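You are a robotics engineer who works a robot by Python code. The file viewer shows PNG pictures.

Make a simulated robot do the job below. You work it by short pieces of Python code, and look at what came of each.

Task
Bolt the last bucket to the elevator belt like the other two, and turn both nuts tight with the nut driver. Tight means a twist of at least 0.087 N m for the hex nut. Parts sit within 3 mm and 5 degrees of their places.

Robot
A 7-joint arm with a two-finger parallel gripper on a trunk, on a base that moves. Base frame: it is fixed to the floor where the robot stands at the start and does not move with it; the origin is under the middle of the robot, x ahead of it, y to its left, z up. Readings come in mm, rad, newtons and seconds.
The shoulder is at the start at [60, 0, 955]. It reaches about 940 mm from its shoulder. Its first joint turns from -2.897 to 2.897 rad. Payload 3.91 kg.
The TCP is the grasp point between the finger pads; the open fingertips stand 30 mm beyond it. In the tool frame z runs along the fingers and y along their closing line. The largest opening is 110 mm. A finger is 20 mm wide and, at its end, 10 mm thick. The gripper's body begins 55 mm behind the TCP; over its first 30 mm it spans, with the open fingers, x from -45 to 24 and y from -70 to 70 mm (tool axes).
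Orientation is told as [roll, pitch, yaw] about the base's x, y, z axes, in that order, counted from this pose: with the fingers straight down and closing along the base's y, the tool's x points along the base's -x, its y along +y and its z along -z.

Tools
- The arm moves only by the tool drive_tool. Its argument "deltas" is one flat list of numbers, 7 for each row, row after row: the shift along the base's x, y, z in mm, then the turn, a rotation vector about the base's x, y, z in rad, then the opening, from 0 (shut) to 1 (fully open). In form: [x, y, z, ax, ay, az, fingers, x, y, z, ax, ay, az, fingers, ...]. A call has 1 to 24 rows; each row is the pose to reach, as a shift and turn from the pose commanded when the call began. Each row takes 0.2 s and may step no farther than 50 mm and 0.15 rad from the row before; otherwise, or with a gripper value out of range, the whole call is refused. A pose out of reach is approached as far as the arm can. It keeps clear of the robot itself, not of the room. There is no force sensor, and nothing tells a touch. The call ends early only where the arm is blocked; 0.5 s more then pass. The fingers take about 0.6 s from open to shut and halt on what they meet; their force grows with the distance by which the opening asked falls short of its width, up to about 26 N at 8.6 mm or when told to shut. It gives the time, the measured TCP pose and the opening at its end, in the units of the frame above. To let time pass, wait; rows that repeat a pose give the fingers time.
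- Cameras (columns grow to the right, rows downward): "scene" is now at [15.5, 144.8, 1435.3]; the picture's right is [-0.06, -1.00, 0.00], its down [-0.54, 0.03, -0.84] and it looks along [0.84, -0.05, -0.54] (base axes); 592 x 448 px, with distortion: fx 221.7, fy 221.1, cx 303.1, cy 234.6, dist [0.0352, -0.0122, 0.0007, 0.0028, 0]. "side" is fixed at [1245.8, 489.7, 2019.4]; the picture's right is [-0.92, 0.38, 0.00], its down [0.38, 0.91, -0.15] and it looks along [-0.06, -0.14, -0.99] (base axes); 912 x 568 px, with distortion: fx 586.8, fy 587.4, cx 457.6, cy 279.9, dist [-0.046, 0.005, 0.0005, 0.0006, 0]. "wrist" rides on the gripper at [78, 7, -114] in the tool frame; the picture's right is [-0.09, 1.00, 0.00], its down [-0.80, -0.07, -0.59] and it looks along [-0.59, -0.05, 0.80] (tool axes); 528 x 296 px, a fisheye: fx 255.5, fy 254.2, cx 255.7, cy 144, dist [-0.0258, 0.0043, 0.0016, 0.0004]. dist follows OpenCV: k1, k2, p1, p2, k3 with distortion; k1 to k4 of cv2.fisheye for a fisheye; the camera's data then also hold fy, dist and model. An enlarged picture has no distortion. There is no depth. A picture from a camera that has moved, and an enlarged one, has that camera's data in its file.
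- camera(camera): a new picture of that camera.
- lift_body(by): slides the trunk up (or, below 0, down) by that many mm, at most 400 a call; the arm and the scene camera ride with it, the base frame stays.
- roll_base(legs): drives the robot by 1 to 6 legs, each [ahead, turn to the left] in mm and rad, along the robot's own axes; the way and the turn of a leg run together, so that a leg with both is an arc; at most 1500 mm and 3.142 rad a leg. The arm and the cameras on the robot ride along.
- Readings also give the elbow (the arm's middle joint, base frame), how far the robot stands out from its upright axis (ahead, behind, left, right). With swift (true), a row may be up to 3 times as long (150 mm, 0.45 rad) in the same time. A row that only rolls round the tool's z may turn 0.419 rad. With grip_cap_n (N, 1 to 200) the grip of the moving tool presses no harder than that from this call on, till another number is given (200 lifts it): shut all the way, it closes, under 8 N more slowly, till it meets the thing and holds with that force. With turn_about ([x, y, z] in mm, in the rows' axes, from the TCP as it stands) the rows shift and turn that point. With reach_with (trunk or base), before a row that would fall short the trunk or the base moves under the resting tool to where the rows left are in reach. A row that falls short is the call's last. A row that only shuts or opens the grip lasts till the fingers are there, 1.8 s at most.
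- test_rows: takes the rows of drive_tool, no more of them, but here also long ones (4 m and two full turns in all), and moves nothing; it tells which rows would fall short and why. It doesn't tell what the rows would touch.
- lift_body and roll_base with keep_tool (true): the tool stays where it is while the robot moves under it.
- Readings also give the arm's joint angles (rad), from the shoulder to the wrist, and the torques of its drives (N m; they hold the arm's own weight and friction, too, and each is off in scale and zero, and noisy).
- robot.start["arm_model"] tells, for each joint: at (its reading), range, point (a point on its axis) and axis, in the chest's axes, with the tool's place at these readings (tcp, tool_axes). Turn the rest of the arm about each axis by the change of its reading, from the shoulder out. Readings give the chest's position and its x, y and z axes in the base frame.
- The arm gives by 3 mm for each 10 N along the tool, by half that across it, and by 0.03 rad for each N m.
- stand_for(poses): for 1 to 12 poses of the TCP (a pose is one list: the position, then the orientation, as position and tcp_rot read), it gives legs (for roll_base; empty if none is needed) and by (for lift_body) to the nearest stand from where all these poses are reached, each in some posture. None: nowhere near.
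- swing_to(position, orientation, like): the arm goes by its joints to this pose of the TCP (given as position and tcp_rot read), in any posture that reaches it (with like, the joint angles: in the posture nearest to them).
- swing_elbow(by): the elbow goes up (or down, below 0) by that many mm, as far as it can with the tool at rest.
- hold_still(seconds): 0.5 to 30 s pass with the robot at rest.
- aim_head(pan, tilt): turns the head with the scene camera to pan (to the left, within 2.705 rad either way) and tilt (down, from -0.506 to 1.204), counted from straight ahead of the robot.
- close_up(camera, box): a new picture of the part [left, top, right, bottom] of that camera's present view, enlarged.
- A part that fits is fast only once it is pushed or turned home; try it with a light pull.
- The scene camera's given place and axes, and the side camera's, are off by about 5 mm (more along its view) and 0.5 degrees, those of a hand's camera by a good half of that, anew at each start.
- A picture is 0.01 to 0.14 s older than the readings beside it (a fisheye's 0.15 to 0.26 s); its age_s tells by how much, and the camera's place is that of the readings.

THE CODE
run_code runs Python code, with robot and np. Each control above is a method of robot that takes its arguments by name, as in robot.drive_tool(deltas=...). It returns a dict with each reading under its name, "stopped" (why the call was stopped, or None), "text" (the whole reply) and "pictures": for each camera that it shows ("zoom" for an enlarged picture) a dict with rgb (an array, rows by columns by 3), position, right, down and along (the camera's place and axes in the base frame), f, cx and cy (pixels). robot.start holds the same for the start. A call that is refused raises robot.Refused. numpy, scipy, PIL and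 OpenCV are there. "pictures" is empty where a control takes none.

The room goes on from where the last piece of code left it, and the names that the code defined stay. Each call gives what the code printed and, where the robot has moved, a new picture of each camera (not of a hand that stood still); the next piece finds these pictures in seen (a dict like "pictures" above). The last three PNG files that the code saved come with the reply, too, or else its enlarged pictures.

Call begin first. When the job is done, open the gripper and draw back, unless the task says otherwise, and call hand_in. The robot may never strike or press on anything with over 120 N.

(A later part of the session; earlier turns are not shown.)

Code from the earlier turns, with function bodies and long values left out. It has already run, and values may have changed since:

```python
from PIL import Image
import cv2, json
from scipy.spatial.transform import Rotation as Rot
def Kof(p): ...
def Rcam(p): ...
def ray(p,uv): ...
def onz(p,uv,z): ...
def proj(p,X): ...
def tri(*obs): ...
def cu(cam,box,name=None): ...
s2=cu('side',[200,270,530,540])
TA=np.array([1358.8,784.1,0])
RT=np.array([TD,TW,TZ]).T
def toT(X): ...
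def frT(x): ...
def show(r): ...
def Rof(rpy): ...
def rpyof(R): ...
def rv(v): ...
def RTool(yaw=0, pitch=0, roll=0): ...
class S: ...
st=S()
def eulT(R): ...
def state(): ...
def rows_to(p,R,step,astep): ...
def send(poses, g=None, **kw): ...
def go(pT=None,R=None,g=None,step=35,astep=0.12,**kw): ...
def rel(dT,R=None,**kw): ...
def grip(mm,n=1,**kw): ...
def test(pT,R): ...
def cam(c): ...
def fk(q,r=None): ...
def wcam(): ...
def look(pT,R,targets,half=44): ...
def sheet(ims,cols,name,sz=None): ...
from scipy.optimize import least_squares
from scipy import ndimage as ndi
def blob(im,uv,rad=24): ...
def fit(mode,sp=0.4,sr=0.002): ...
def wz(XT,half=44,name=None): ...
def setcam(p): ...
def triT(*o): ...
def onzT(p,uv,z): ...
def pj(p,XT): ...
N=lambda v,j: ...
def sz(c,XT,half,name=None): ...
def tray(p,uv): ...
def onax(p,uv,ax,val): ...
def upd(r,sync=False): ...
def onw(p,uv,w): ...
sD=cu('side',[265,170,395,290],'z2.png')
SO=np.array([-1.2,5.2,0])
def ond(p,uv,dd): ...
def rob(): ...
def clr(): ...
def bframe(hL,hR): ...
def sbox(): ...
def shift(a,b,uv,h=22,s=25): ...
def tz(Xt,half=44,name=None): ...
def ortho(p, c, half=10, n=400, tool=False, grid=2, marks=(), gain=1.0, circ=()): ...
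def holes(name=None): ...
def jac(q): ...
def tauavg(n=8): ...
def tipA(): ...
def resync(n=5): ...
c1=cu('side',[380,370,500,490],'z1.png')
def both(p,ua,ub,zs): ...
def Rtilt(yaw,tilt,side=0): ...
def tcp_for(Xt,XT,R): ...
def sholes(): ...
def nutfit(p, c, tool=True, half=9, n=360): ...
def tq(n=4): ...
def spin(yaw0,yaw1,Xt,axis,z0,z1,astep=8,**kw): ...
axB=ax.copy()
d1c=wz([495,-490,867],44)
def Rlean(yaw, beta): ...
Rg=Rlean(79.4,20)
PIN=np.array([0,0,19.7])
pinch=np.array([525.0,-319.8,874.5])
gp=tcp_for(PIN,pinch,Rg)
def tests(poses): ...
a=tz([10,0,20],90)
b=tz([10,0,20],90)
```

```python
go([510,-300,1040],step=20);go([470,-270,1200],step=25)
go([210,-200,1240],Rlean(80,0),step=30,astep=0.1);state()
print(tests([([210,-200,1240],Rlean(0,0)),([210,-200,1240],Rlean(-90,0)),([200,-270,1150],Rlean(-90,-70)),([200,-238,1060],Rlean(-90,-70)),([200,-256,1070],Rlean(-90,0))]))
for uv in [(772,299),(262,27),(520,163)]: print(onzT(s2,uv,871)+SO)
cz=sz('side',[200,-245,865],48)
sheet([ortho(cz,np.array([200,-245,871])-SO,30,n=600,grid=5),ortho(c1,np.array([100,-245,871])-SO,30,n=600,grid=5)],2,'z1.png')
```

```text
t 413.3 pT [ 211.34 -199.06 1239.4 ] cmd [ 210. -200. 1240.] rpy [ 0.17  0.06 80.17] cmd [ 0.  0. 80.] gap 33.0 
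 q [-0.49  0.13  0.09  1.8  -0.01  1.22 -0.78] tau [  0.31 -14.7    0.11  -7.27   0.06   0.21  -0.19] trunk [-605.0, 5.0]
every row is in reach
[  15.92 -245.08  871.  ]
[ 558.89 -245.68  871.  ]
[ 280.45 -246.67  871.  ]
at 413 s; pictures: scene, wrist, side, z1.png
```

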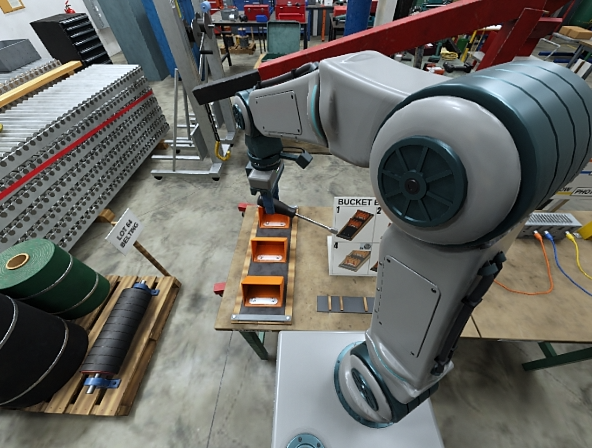

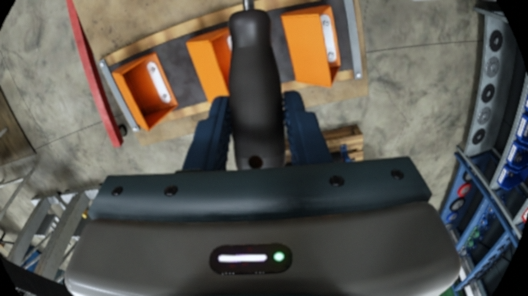

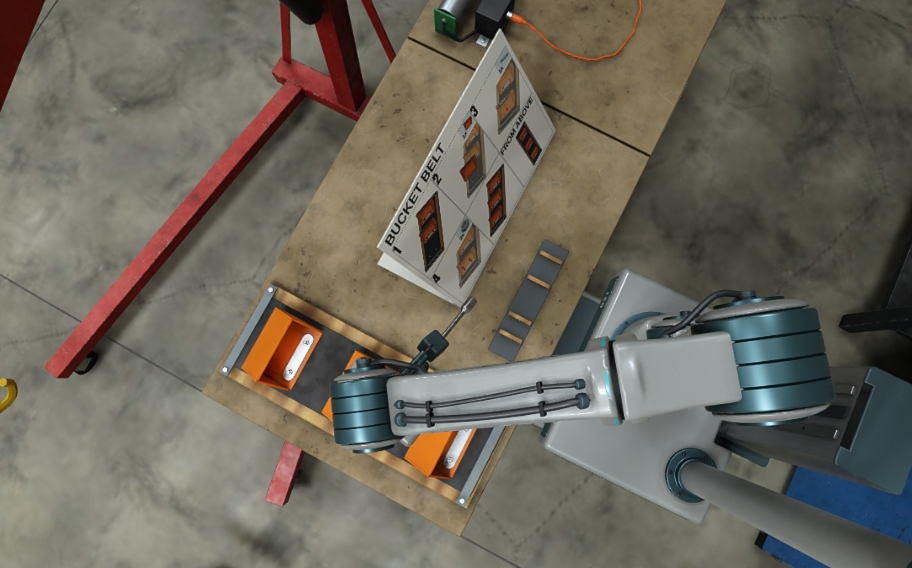

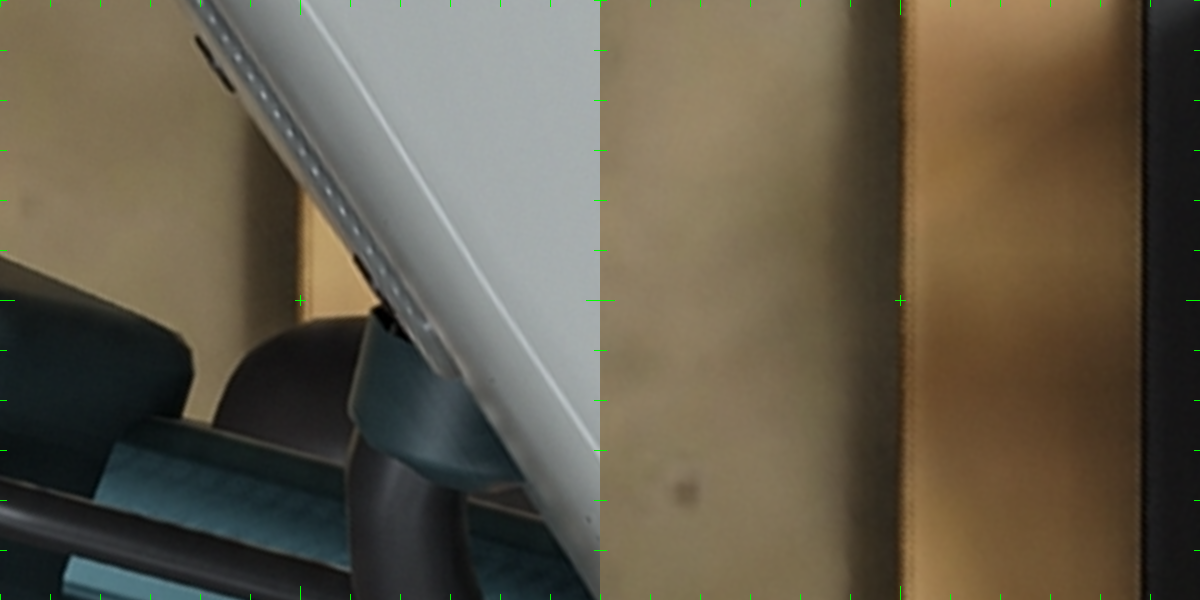

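```python
go([240,-130,1245],Rlean(20,0),step=20,astep=0.1)
print(test([240,-130,1245],Rlean(20,25)))
go([240,-130,1245],Rlean(20,25),astep=0.08);upd(robot.hold_still(seconds=0.6));state()
DIR=np.array([np.sin(np.radians(69)),0,np.cos(np.radians(69))]);TIP=PIN+190*DIR
tipT=toT(st.cp+st.cR@TIP);print(tipT)
e1=sz('scene',tipT,37,'z1.png');e1['tp'],e1['tR']=st.cp.copy(),st.cR.copy()
e2=sz('side',tipT,47,'z2.png');print(pj(e1,tipT),pj(e2,tipT-SO))
```

```text
every row is in reach
t 418.1 pT [ 241.02 -129.   1245.5 ] cmd [ 240. -130. 1245.] rpy [ 0.   25.04 19.96] cmd [-0. 25. 20.] gap 33.0 
 q [-0.61  0.53  0.01  1.25  0.12  1.78  0.29] tau [ -0.05 -21.51   0.44  -7.05   0.26   0.7   -0.12] trunk [-605.0, 5.0]
[  54.07 -197.67 1240.4 ]
[295.05 225.31] [461.13 259.04]
at 418 s; pictures: scene, wrist, side, z1.png, z2.png
```

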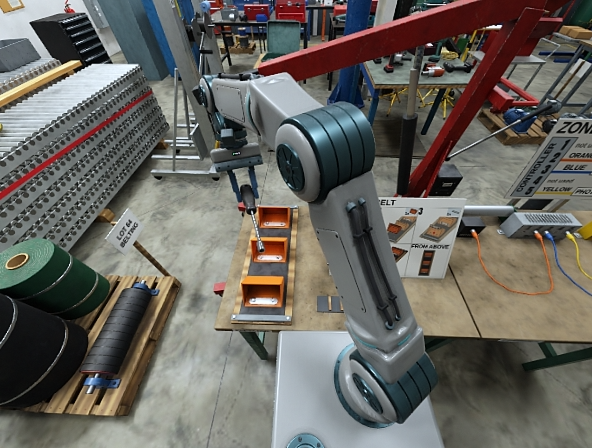

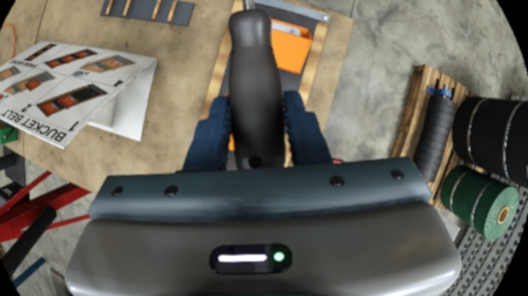

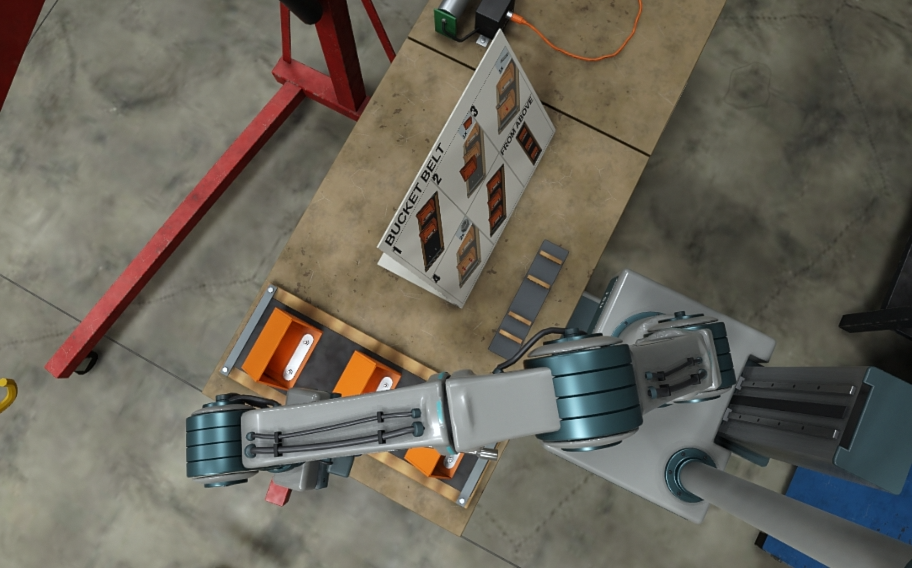

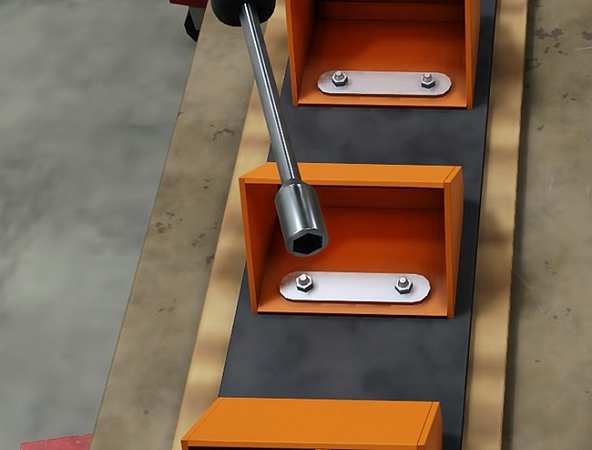

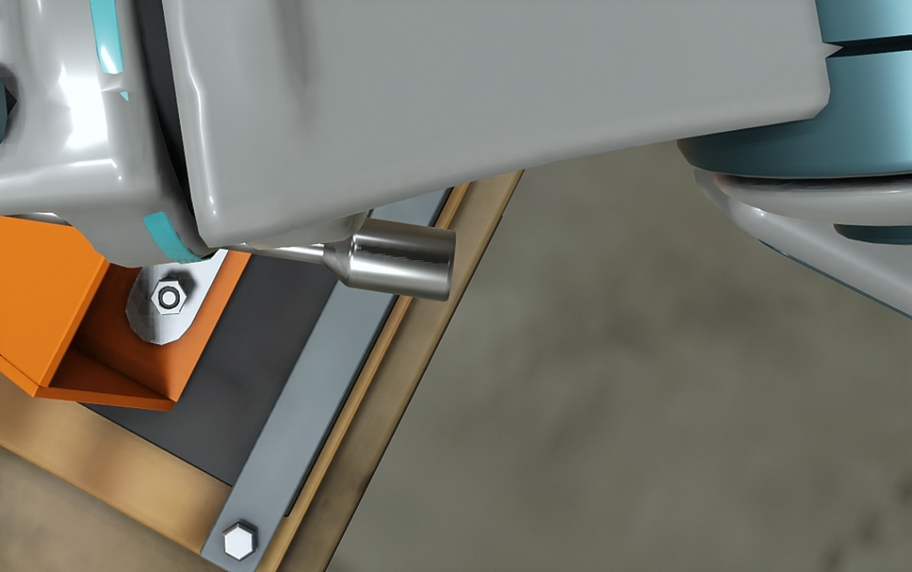

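```python
X,e=tri((e1,(307,242.5)),(e2,(452,266)));print(toT(X),e,st.cR.T@(X-st.cp))
def planeview(p,X,ex,ey,half,n=480):
    s=(np.arange(n)+0.5-n/2)*2*half/n;A,B=np.meshgrid(s,s)
    P=X+A.reshape(-1,1)*ex+B.reshape(-1,1)*ey;uv=proj(p,P).reshape(n,n,2).astype(np.float32)
    return cv2.remap(p['rgb'],uv[...,0],uv[...,1],cv2.INTER_CUBIC)
o,d=ray(e1,(307,242.5));X1=o+d*((X-o)@d)
ey=st.cR@np.array([-DIR[2],0,DIR[0]]);ex=st.cR@np.array([0,1,0])
im=planeview(e1,X1,ex,ey,12,600);im=(255*(im/255.)**0.7).astype(np.uint8)
Image.fromarray(im).save('z1.png')
```

```text
[  54.94 -199.74 1228.92] [0.16 0.16] [172.43  -2.24  98.14]
at 418 s; pictures: z1.png
```

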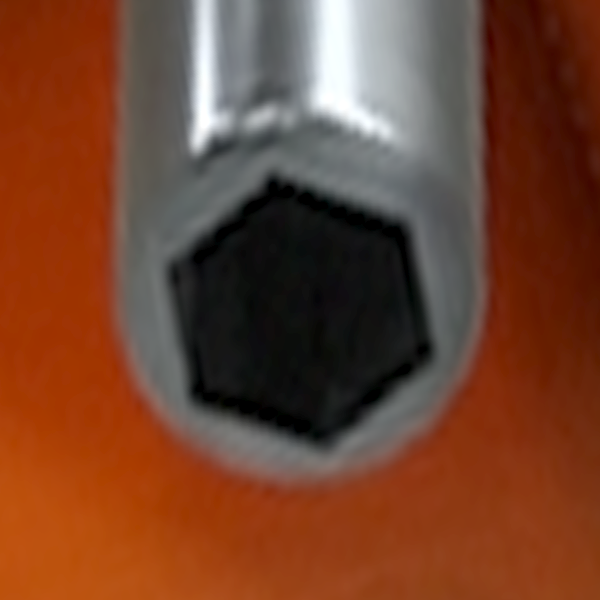

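```python
go([210,-200,1245],Rlean(20,0),astep=0.1)
go([210,-200,1245],Rlean(-90,0),astep=0.1);state()
R_=Rlean(-90,-69)
go(tcp_for(PIN,[200,-272,1200],R_),R_,astep=0.08);state()
print(toT(st.cp+st.cR@TIP))
go(tcp_for(PIN,[200,-272,1090],R_),R_,step=15);upd(robot.hold_still(seconds=0.6));state()
tipT=toT(st.cp+st.cR@TIP);print(tipT)
e1=sz('scene',tipT+[0,0,60],50,'z1.png');print(pj(e1,tipT))
```

```text
t 424.1 pT [ 210.62 -199.76 1245.7 ] cmd [ 210. -200. 1245.] rpy [  0.11  -0.17 -89.88] cmd [  0.   0. -90.] gap 33.0 
 q [-0.7   0.12 -0.13  1.79  0.01  1.23  2.16] tau [  0.03 -13.37   0.16  -7.79   0.18   0.08  -0.17] trunk [-605.0, 5.0]
t 427.8 pT [ 201.03 -253.23 1208.3 ] cmd [ 200.   -253.61 1207.06] rpy [  0.63 -68.75 -90.57] cmd [  0. -69. -90.] gap 33.0 
 q [-0.97  0.51 -0.21  1.76 -0.67  1.83  2.5 ] tau [  0.53 -19.31  -1.52  -5.14  -0.75   1.11  -0.19] trunk [-605.0, 5.0]
[ 200. -272. 1010.]
t 430.6 pT [ 200.66 -253.05 1097.6 ] cmd [ 200.   -253.61 1097.06] rpy [  0.52 -68.75 -90.45] cmd [  0. -69. -90.] gap 33.0 
 q [-0.96  0.7  -0.2   1.81 -0.61  1.63  2.64] tau [ -0.04 -20.89  -1.51  -4.26  -0.58   1.25  -0.13] trunk [-605.0, 5.0]
[ 200. -272.  900.]
[297.16 264.91]
at 431 s; pictures: scene, wrist, side, z1.png
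```

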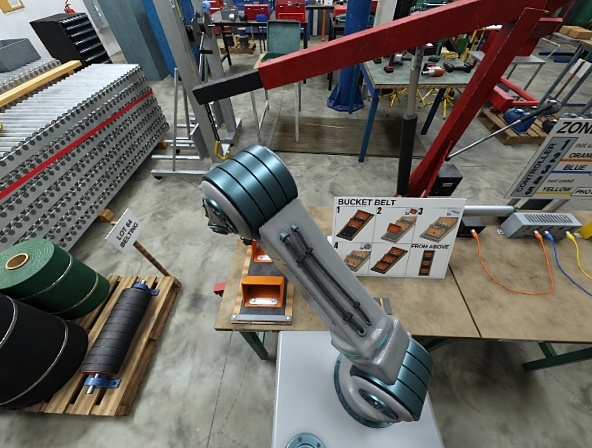

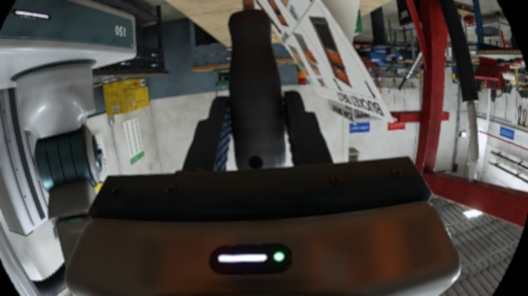

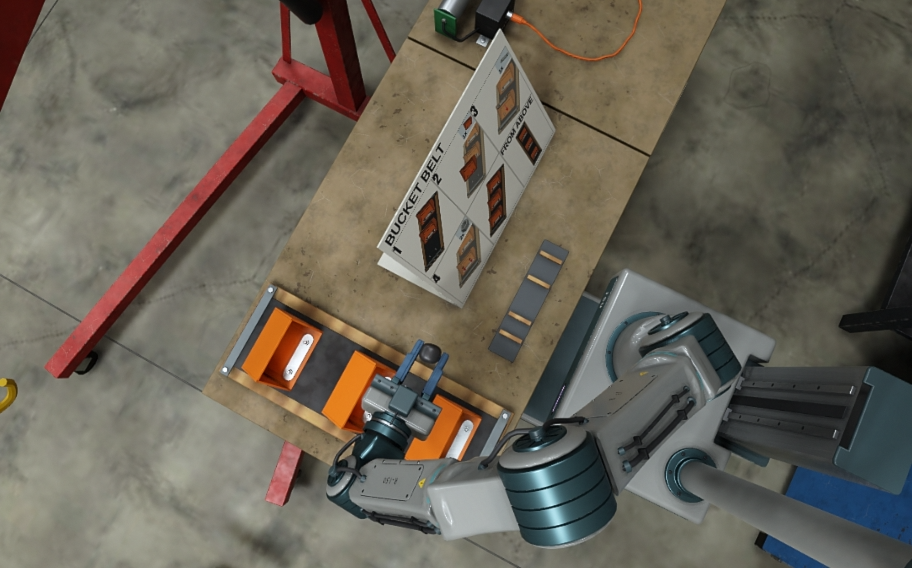

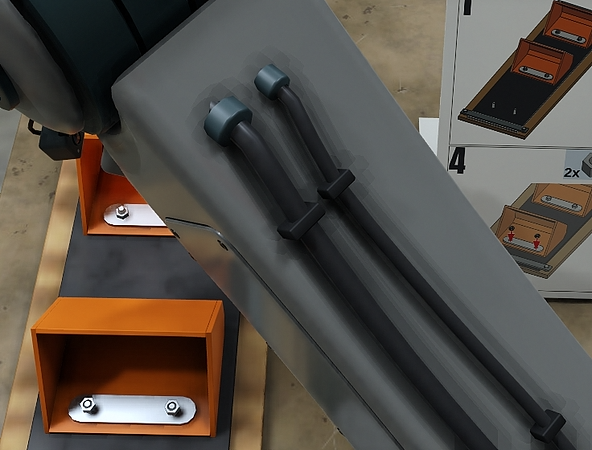

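```python
go(tcp_for(PIN,[200,-268,1062],R_),R_,step=7);t0=tq(4);print(t0)
for k in range(12):
    rel([0,0,-1.8],step=1);t=tq(2);pz=toT(st.cp+st.cR@PIN)[2]
    print(pz.round(1),toT(st.p)-toT(st.cp),t-t0)
    if t[1]-t0[1]>1.2 or t[3]-t0[3]>0.8: break
```

```text
[  0.09 -21.19  -1.62  -4.03  -0.53   1.21  -0.16]
1060.2 [0.09 0.41 0.94] [-0.09 -0.21 -0.1  -0.04  0.02  0.02  0.02]
1058.4 [ 0.06  0.05 -0.86] [-0.02 -0.34  0.02  0.21 -0.    0.02 -0.02]
1056.6 [ 0.95  0.34 -0.56] [-0.28 -0.13 -0.03  0.2   0.02  0.02  0.  ]
1054.8 [ 1.68  0.13 -0.56] [-0.25 -0.39 -0.1   0.2   0.01  0.01  0.01]
1053.0 [ 1.49 -0.89  0.24] [-0.07 -0.49 -0.11  0.09  0.   -0.   -0.02]
1051.2 [0.47 1.01 0.84] [-0.25 -0.32 -0.11  0.1   0.01  0.    0.01]
1049.4 [ 1.07 -1.7   0.84] [-0.09 -0.55 -0.08  0.17  0.01  0.02 -0.01]
1047.6 [ 1.35 -0.12  1.24] [ 0.01  2.5   0.95  0.77  0.76 -1.34 -0.04]
at 447 s; pictures: scene, wrist, side
```

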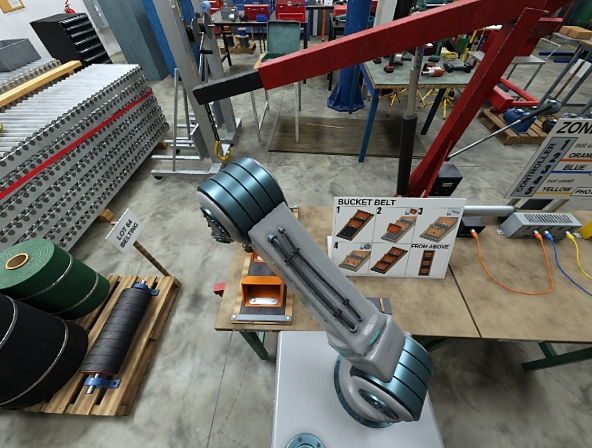

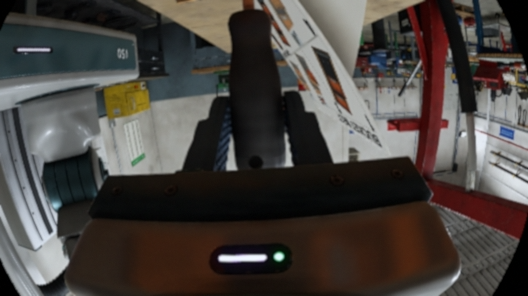

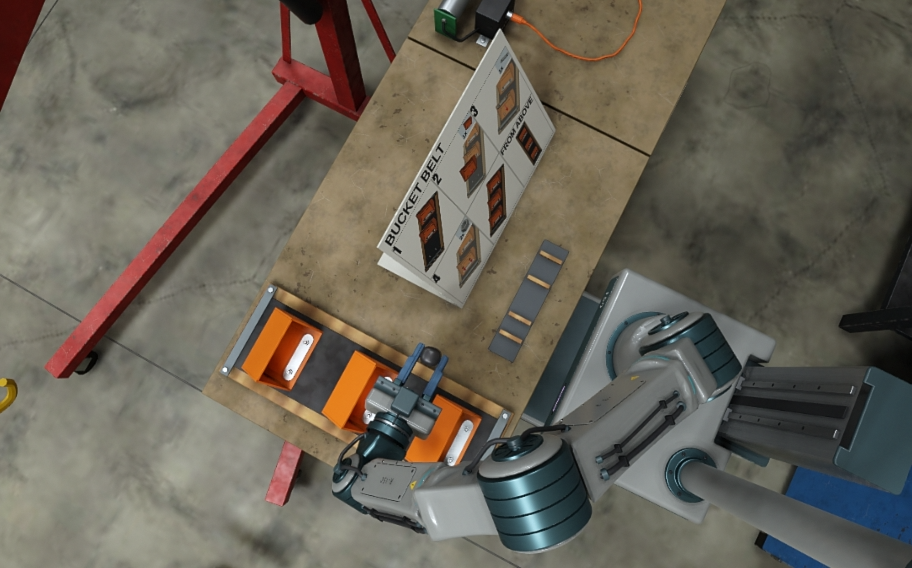

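```python
PP=np.array([200,-252.5,1053.])
go(tcp_for(PIN,[200,-268,1053.5],R_),R_,step=2)
go(tcp_for(PIN,PP,R_),R_,step=3);t0=tq(2);print(t0)
def swivel(b0,b1,P,da=2.0,yaw=-90):
    n=max(1,int(np.ceil(abs(b1-b0)/da)));L=[]
    for i in range(1,n+1):
        R=Rlean(yaw,b0+(b1-b0)*i/n);L.append((frT(tcp_for(PIN,P,R)),R))
    return send(L)
ims=[tz([10,0,20],100)['rgb']];beta=-69
for b in (-64,-56,-46):
    swivel(beta,b,PP,1.5);beta=b;t=tq(2);print(b,toT(st.p)-toT(st.cp),t,st.gap);ims.append(tz([10,0,20],100)['rgb'])
sheet(ims,4,'z1.png',400)
```

```text
[  0.1  -21.78  -1.62  -3.95  -0.53   1.21  -0.12]
-64 [0.46 0.39 0.36] [ -0.48 -21.88  -0.84  -4.46  -0.26   0.93  -0.19] 32.8
-56 [-0.55 -0.38  1.38] [ -0.05 -20.93  -1.07  -4.42  -0.44   0.99  -0.15] 32.2
-46 [ 0.94 -0.5   1.42] [ -0.41 -19.91  -0.33  -5.96  -0.24   0.24  -0.08] 31.3
at 458 s; pictures: scene, wrist, side, z1.png
```

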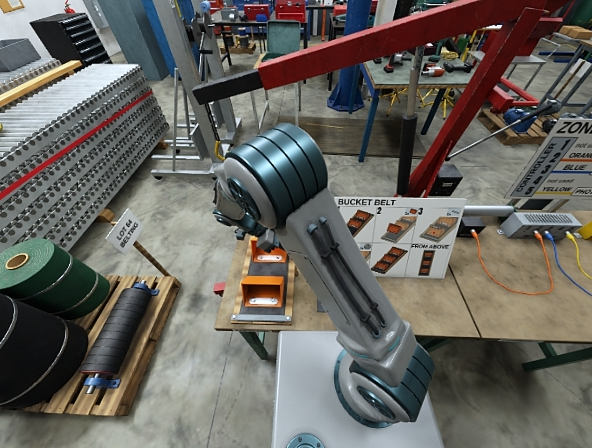

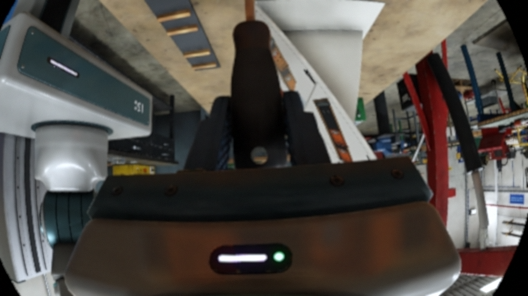

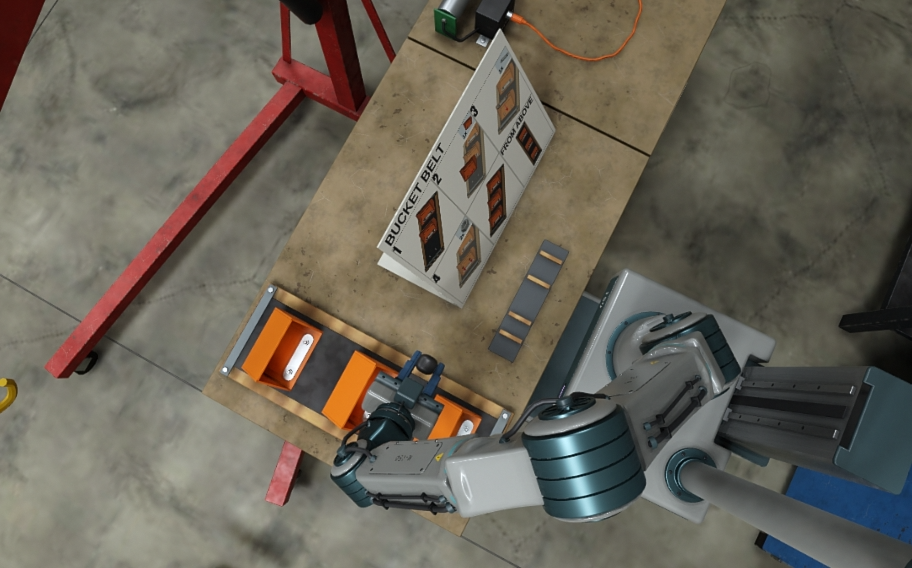

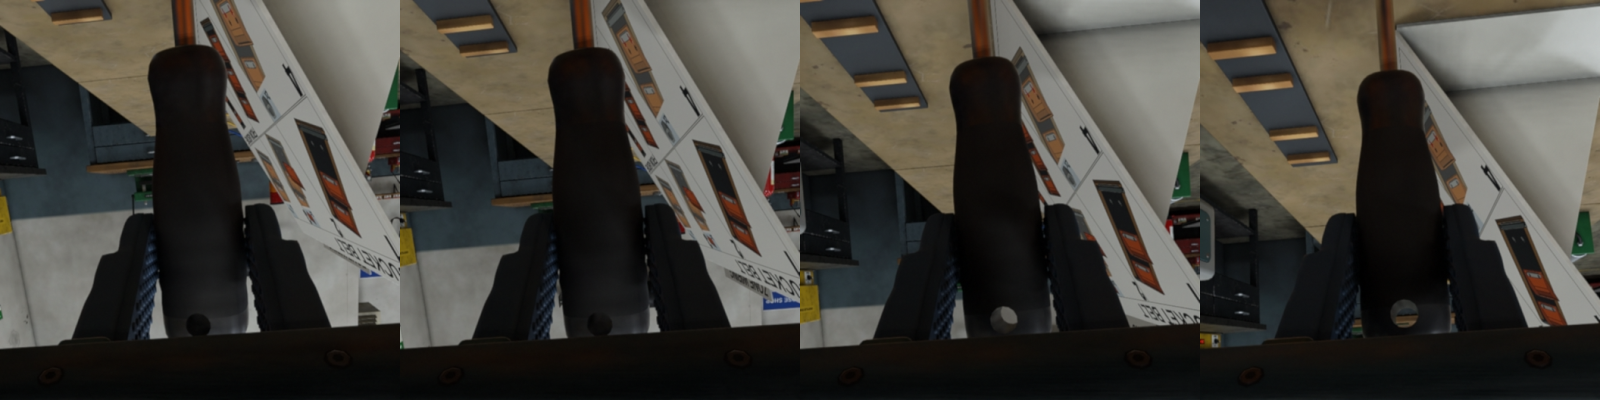

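```python
ims=[]
for b in (-36,-26,-16,-8):
    swivel(beta,b,PP,1.5);beta=b;t=tq(2);print(b,toT(st.p)-toT(st.cp),t,st.gap);ims.append(tz([10,0,60],100)['rgb'])
    if st.gap<28: break
sheet(ims,4,'z1.png',400)
e1=sz('scene',[200,-252,960],55,'z2.png')
```

```text
-36 [ 2.1  -2.13 -0.04] [ -0.8  -18.93   0.17  -5.94   0.08   0.05  -0.17] 31.3
-26 [ 0.74 -0.66  1.59] [ -0.73 -17.59   0.74  -6.27   0.27  -0.12  -0.16] 31.3
-16 [ 0.08 -1.99  0.56] [ -0.95 -16.41   0.73  -6.38   0.38  -0.41  -0.17] 31.3
-8 [-1.08  0.24  0.89] [ -0.57 -15.26   0.96  -6.21   0.55  -0.37  -0.14] 31.3
at 469 s; pictures: scene, wrist, side, z1.png, z2.png
```

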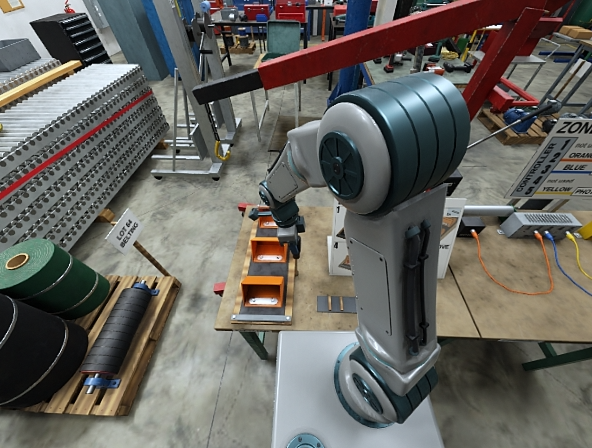

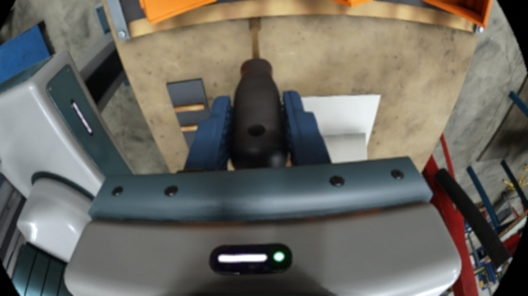

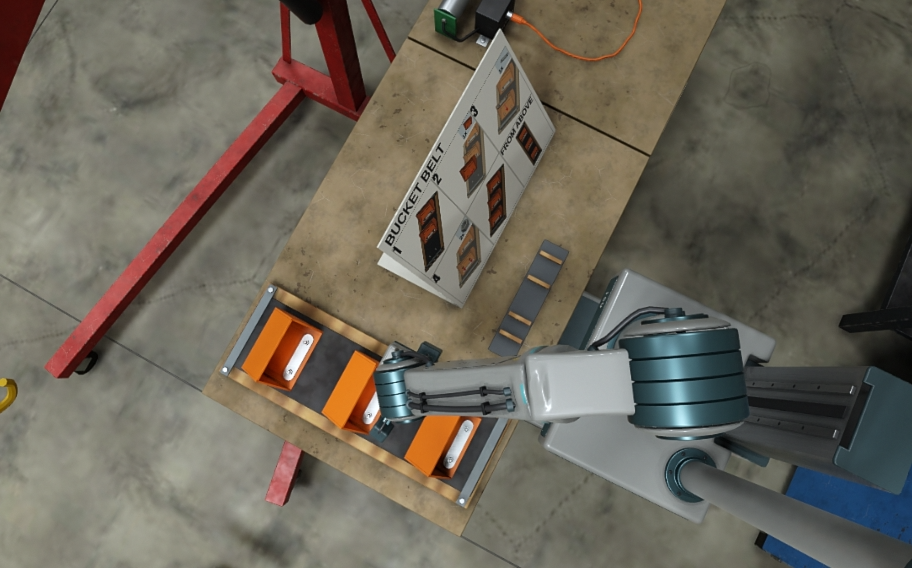

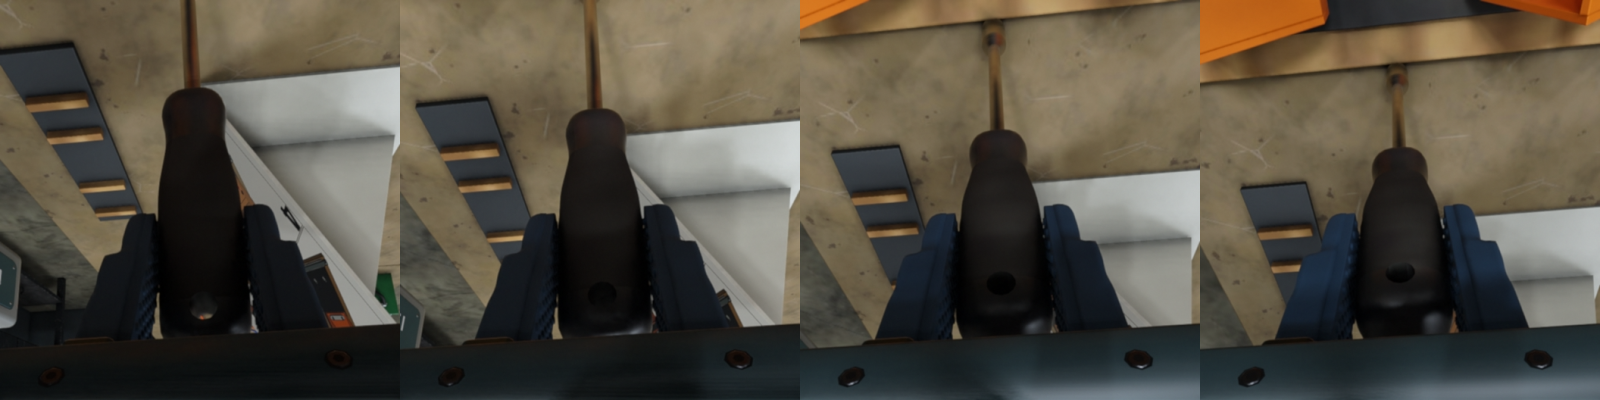

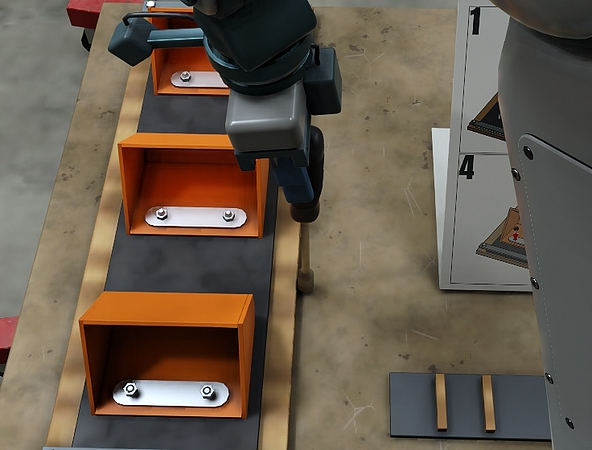

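```python
swivel(beta,-1.0,PP,1.5);beta=-1.0;print(tq(2),st.gap)
rel([0,-12,0],step=3);rel([0,0,60],step=15)
OBS=[120,-130,1290]
go([200,-200,1260],RTool(-90),step=25);go(OBS,step=25)
dv={}
def dview(yaw,P=OBS):
    upd(robot.hold_still(seconds=0.6));p=sz('scene',np.array(P)-[0,0,110],42);p['tp'],p['tR']=(st.cp+st.p)/2,st.cR.copy();return p
dv[-90]=dview(-90);wv={-90:tz([0,0,150],44)}
for y0,y1 in ((-90,0),(0,90)):
    spin(y0,y1,[0,0,0],OBS,OBS[2],OBS[2]);dv[y1]=dview(y1)
state()
sheet([dv[k]['rgb'] for k in (-90,0,90)],3,'z1.png');Image.fromarray(wv[-90]['rgb']).save('z2.png')
```

```text
[ -0.69 -15.21   1.25  -6.47   0.61  -0.38  -0.17] 31.6
t 484.7 pT [ 120.09 -129.54 1289.9 ] cmd [ 120. -130. 1290.] rpy [ 0.17  0.   89.8 ] cmd [ 0.  0. 90.] gap 31.6 
 q [-0.6   0.05  0.26  1.75 -0.01  1.34 -0.68] tau [ -0.15 -12.24   0.54  -7.74   0.07   0.03  -0.12] trunk [-605.0, 5.0]
at 485 s; pictures: scene, wrist, side, z1.png, z2.png
```

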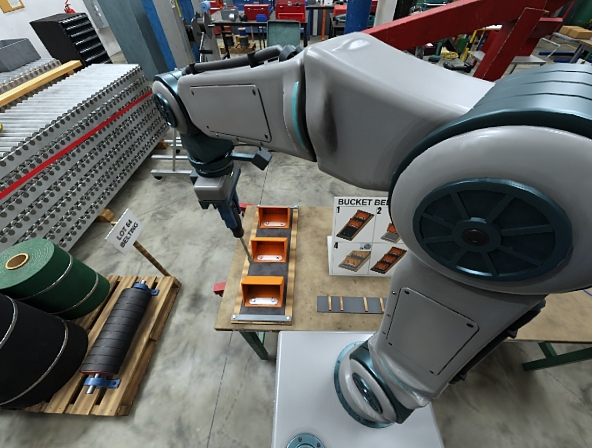

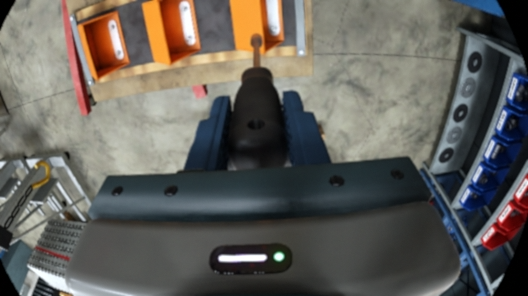

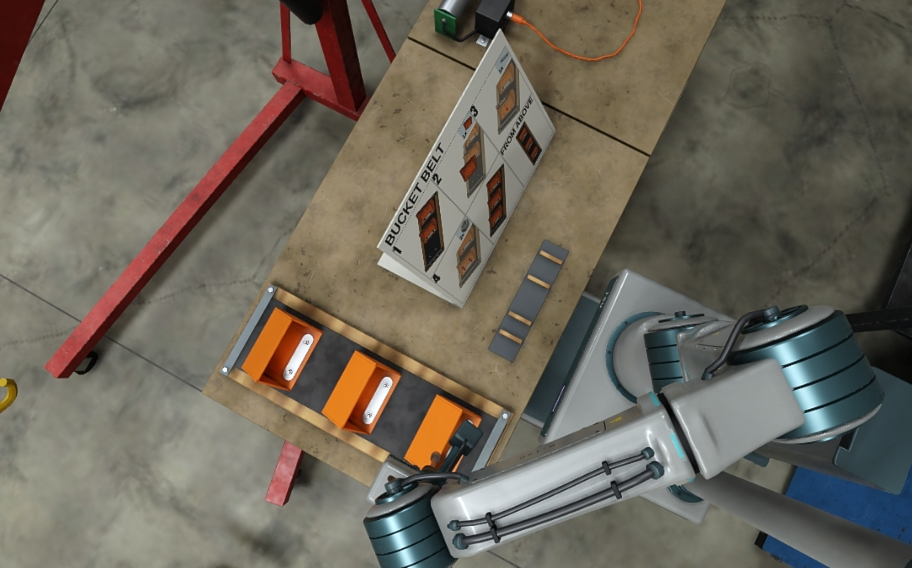

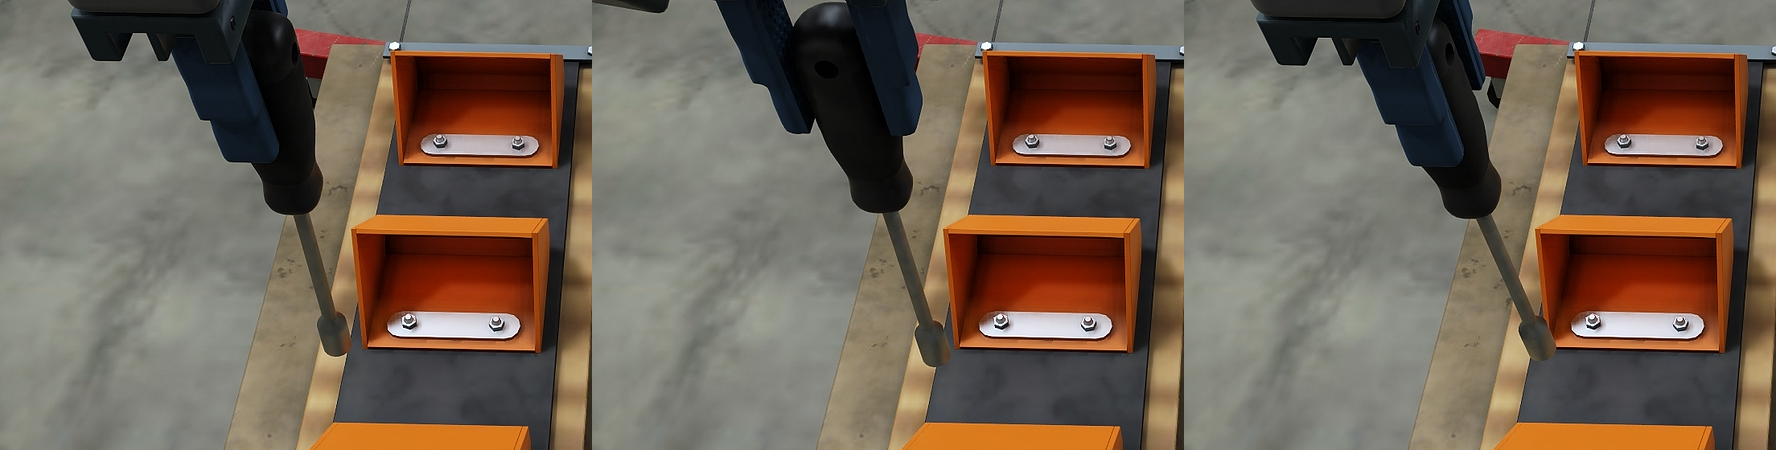

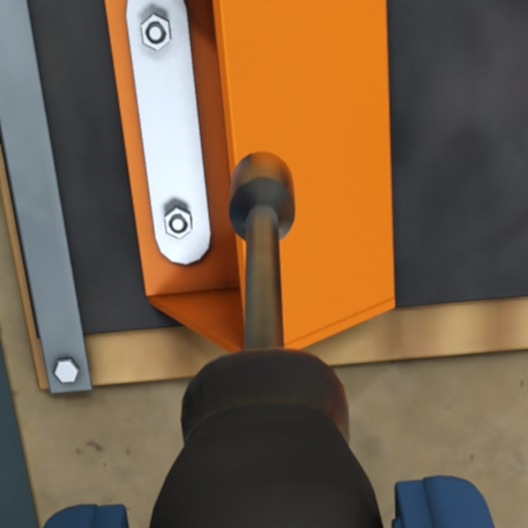

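```python
pts={'sock':({-90:(334,334),0:(341,343),90:(353,337)},198),'collar':({-90:(292,190),0:(289,189),90:(288,193)},74)}
for nm,(uvs,zt) in pts.items():
    def res(x):
        return np.concatenate([proj(dv[k],dv[k]['tp']+dv[k]['tR']@[x[0],x[1],zt])+x[2:4]-uvs[k] for k in uvs])
    s=least_squares(res,np.zeros(4));print(nm,s.x,s.fun)
p=wv[-90]
print(onax(p,(261,152),2,209.5),onax(p,(229,206),2,192),onax(p,(296,203),2,192),onax(p,(262,240),2,192),onax(p,(181,412),2,74),onax(p,(349,408),2,74),onax(p,(264,348),2,76))
Image.fromarray(ortho(p,[0,0,209.5],16,n=640,tool=True,circ=[7.35])).save('z1.png')
```

```text
sock [ 5.06  0.28 10.98  8.02] [ 0.01  0.1  -0.09 -0.09  0.08 -0.  ]
collar [-0.76  0.36 14.11 17.7 ] [-0.06 -0.24  0.24  0.2  -0.17  0.04]
[ 13.42   1.01 209.5 ] [  6.31  -6.94 192.  ] [  5.53   8.12 192.  ] [ -1.69  -0.21 192.  ] [  4.39 -12.57  74.  ] [ 2.63 12.92 74.  ] [12.3   0.84 76.  ]
at 485 s; pictures: z1.png
```

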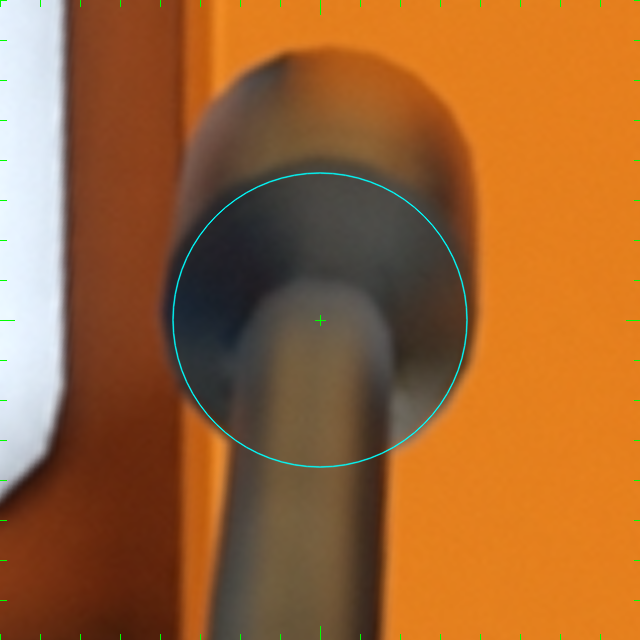

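```python
TIP=np.array([5.9,0.4,209.5]);LEAN=[-2.7]
def Rd(yaw): return Rlean(yaw,LEAN[0])
def dspin(y0,y1,axis,z0,z1,astep=8,**kw):
    n=max(1,int(np.ceil(abs(y1-y0)/astep)));P=[]
    for i in range(1,n+1):
        R=Rd(y0+(y1-y0)*i/n);P.append((frT(tcp_for(TIP,[axis[0],axis[1],z0+(z1-z0)*i/n],R)),R))
    return send(P,**kw)
def tipT(): return toT(st.cp+st.cR@TIP)
h=tz([12,0,-13],44);print('hole',h['cx'],h['cy'])
go(tcp_for(TIP,[75,-177,1010],Rd(90)),Rd(90),step=20)
dspin(90,210,[75,-177],1010,1010);state()
xd=(RT.T@Rd(210))[:,0]
go(tcp_for(TIP,[axB[0]-14*xd[0],axB[1]-14*xd[1],930],Rd(210)),step=15)
go(tcp_for(TIP,[axB[0]-14*xd[0],axB[1]-14*xd[1],899],Rd(210)),step=5);upd(robot.hold_still(seconds=0.6));state()
p=tz(TIP+[8,0,0])
sheet([ortho(p,TIP,20,n=600,tool=True,circ=[7.4],gain=1.3),ortho(p,[axB[0],axB[1],893.6],12,n=600,circ=[5,5.77],gain=1.3)],2,'z1.png')
Image.fromarray(ortho(h,[12,0,-13],20,n=500,tool=True,gain=2.2)).save('z2.png')
print(toT(p['tp']+p['tR']@TIP))
```

```text
hole 258.8 367.8
t 489.9 pT [  78.07 -173.79 1221.5 ] cmd [  78.24 -174.67 1219.55] rpy [  -0.29   -2.64 -149.94] cmd [   0.    -2.7 -150. ] gap 31.6 
 q [-0.66 -0.04  0.18  2.06  0.03  1.17 -2.81] tau [-0.2  -9.8   0.6  -7.65  0.08  0.2  -0.12] trunk [-605.0, 5.0]
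t 493.8 pT [  77.07 -181.55 1109.5 ] cmd [  76.03 -181.86 1108.55] rpy [  -0.17   -2.52 -150.05] cmd [   0.    -2.7 -150. ] gap 31.6 
 q [-0.66  0.1   0.19  2.26  0.    0.83 -2.79] tau [  0.01 -11.65   0.44  -5.99   0.09   0.08  -0.13] trunk [-605.0, 5.0]
[  73.43 -183.6   899.47]
at 494 s; pictures: scene, wrist, side, z1.png, z2.png
```

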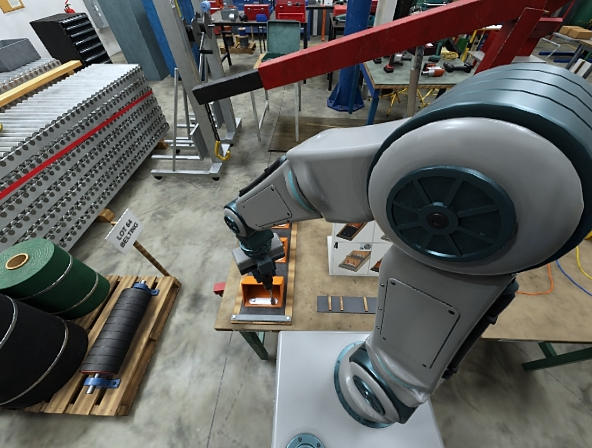

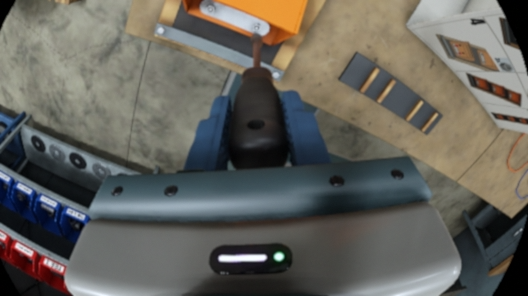

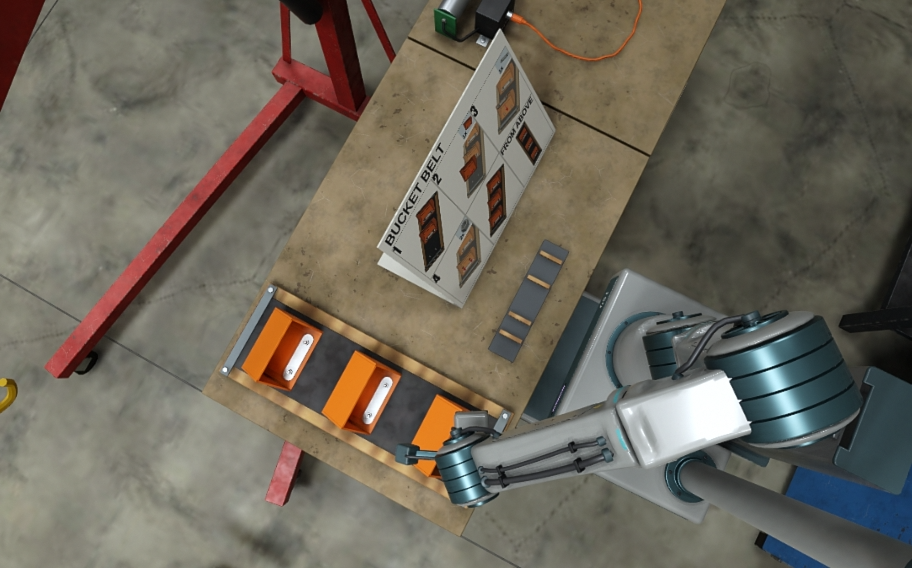

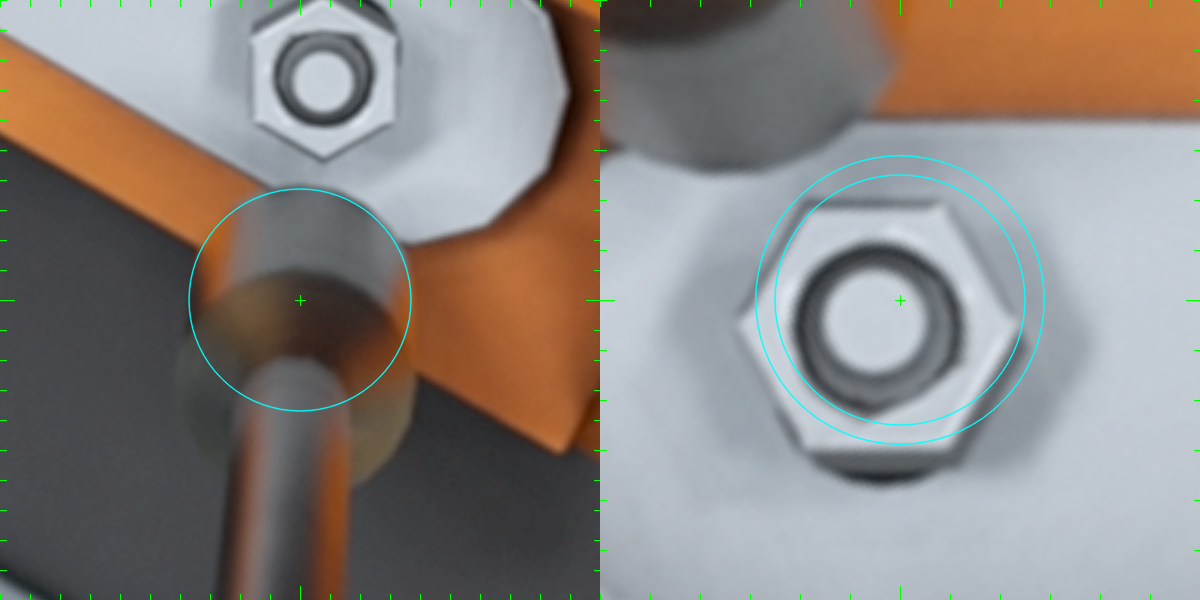

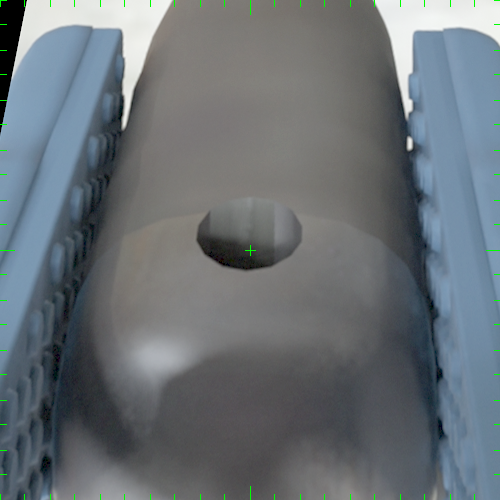

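```python
def tipfit(p,c,half=7,n=280):
    im=ortho(p,c,half,n,grid=0).astype(np.float32).mean(2);k=n/2/half;m=int(2.8*k)
    s=(np.arange(2*m)+.5-m)/k;X,Y=np.meshgrid(s,s);r=np.hypot(X,Y)
    t=cv2.GaussianBlur((r<2.08).astype(np.float32),(0,0),3);mask=(r<2.7).astype(np.float32)
    M=cv2.matchTemplate(im,t,cv2.TM_CCOEFF_NORMED,mask=mask);M[~np.isfinite(M)]=0;_,mx,_,l=cv2.minMaxLoc(M)
    dw,dd=(np.array(l)+m-n/2)/k;return np.array([c[0]+dd,c[1]+dw,c[2]]),round(mx,2)
def hexang(p,c):
    half,n=8,320;k=n/2/half;im=cv2.GaussianBlur(ortho(p,c,half,n,grid=0).astype(np.float32).mean(2),(0,0),2)
    G=np.hypot(cv2.Sobel(im,cv2.CV_32F,1,0),cv2.Sobel(im,cv2.CV_32F,0,1));G=cv2.GaussianBlur(np.sqrt(G),(0,0),3);sc=[]
    A=np.arange(-30,30,1.)
    for a in A:
        v=[5.65*np.array([np.cos(np.radians(a+60*i)),-np.sin(np.radians(a+60*i))]) for i in range(7)]
        P=np.concatenate([np.linspace(v[i],v[i+1],20) for i in range(6)])*k+n/2-.5
        sc.append(ndi.map_coordinates(G,[P[:,1],P[:,0]],order=1).mean())
    return A[np.argmax(sc)]   # turn of the corners from the w axis, anticlockwise from above
def feat(p,c,half=30,n=360):
    im=ortho(p,c,half,n,grid=0).astype(np.float32);f=np.clip(((im[...,0]-im[...,2])/(im.sum(2)+20)-0.02)/0.2,0,1)
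    s=(np.arange(n)+.5-n/2)*2*half/n;W_,D_=np.meshgrid(s,s)
    X=np.stack([c[0]+D_,c[1]+W_,np.full_like(W_,c[2])],-1)@RT.T+TA;Xt=(X-p['tp'])@p['tR']
    drv=(np.abs(Xt[...,1]-0)<11)&(Xt[...,0]<TIP[0]+8)
    ok=(im.sum(2)>0)&~drv&(D_<7)&(np.hypot(D_,W_)<27)&(np.hypot(D_,W_)>9)
    return cv2.GaussianBlur(f,(0,0),1.5),ndi.binary_erosion(ok,iterations=6),n/2/half
def register(ref,cur,c):
    a,ma,k=feat(ref,c);b,mb,_=feat(cur,c);m=ma&ndi.binary_erosion(mb,iterations=10);yy,xx=np.nonzero(m)
    def res(x): return ndi.map_coordinates(b,[yy+x[0],xx+x[1]],order=1)-a[yy,xx]
    best=min(((np.mean(res([i,j])**2),i,j) for i in range(-18,19,3) for j in range(-18,19,3)))
    s=least_squares(res,[best[1]+.1,best[2]+.1],loss='soft_l1',f_scale=0.2,diff_step=None,x_scale=1.0)
    return s.x/k,round(float(np.sqrt(np.mean(s.fun**2))),3)   # where the scene appears in cur, against ref (d,w)
def snap():
    upd(robot.hold_still(seconds=0.5));return tz(TIP+[5,0,0])
TIP=np.array([6.15,0.45,209.5])
ref=p;N0,sc_=tipfit(ref,[axB[0],axB[1],894.4]);print(N0,sc_,hexang(ref,[N0[0],N0[1],893.6]))
CZ=[N0[0],N0[1],884.5]
def err(cur):
    sh,rms=register(ref,cur,CZ);e=N0[:2]+sh-toT(cur['tp']+cur['tR']@TIP)[:2];return e,rms
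e=N0[:2]-toT(ref['tp']+ref['tR']@TIP)[:2];print(e)
rel([e[0],e[1],1],step=5)
for k in range(3):
    rel([0,0,-4],step=2);cur=snap();e,rms=err(cur);print(tipT(),e,rms)
    if np.linalg.norm(e)<0.3: break
    rel([e[0],e[1],4],step=4)
sheet([ortho(ref,CZ,30,n=500),ortho(cur,CZ,30,n=500),np.dstack([(feat(cur,CZ,30,500)[0]*200+55*feat(cur,CZ,30,500)[1]).astype(np.uint8)]*3)],3,'z1.png')
```

```text
[  85.9 -178.1  894.4] 0.98 -1.0
[12.23  5.42]
[  85.26 -178.69  895.99] [-0.06  1.19] 0.017
[  85.2  -177.5   895.99] [0.48 0.31] 0.015
[  85.67 -177.19  895.99] [ 0.06 -0.56] 0.015
at 501 s; pictures: scene, wrist, side, z1.png
```

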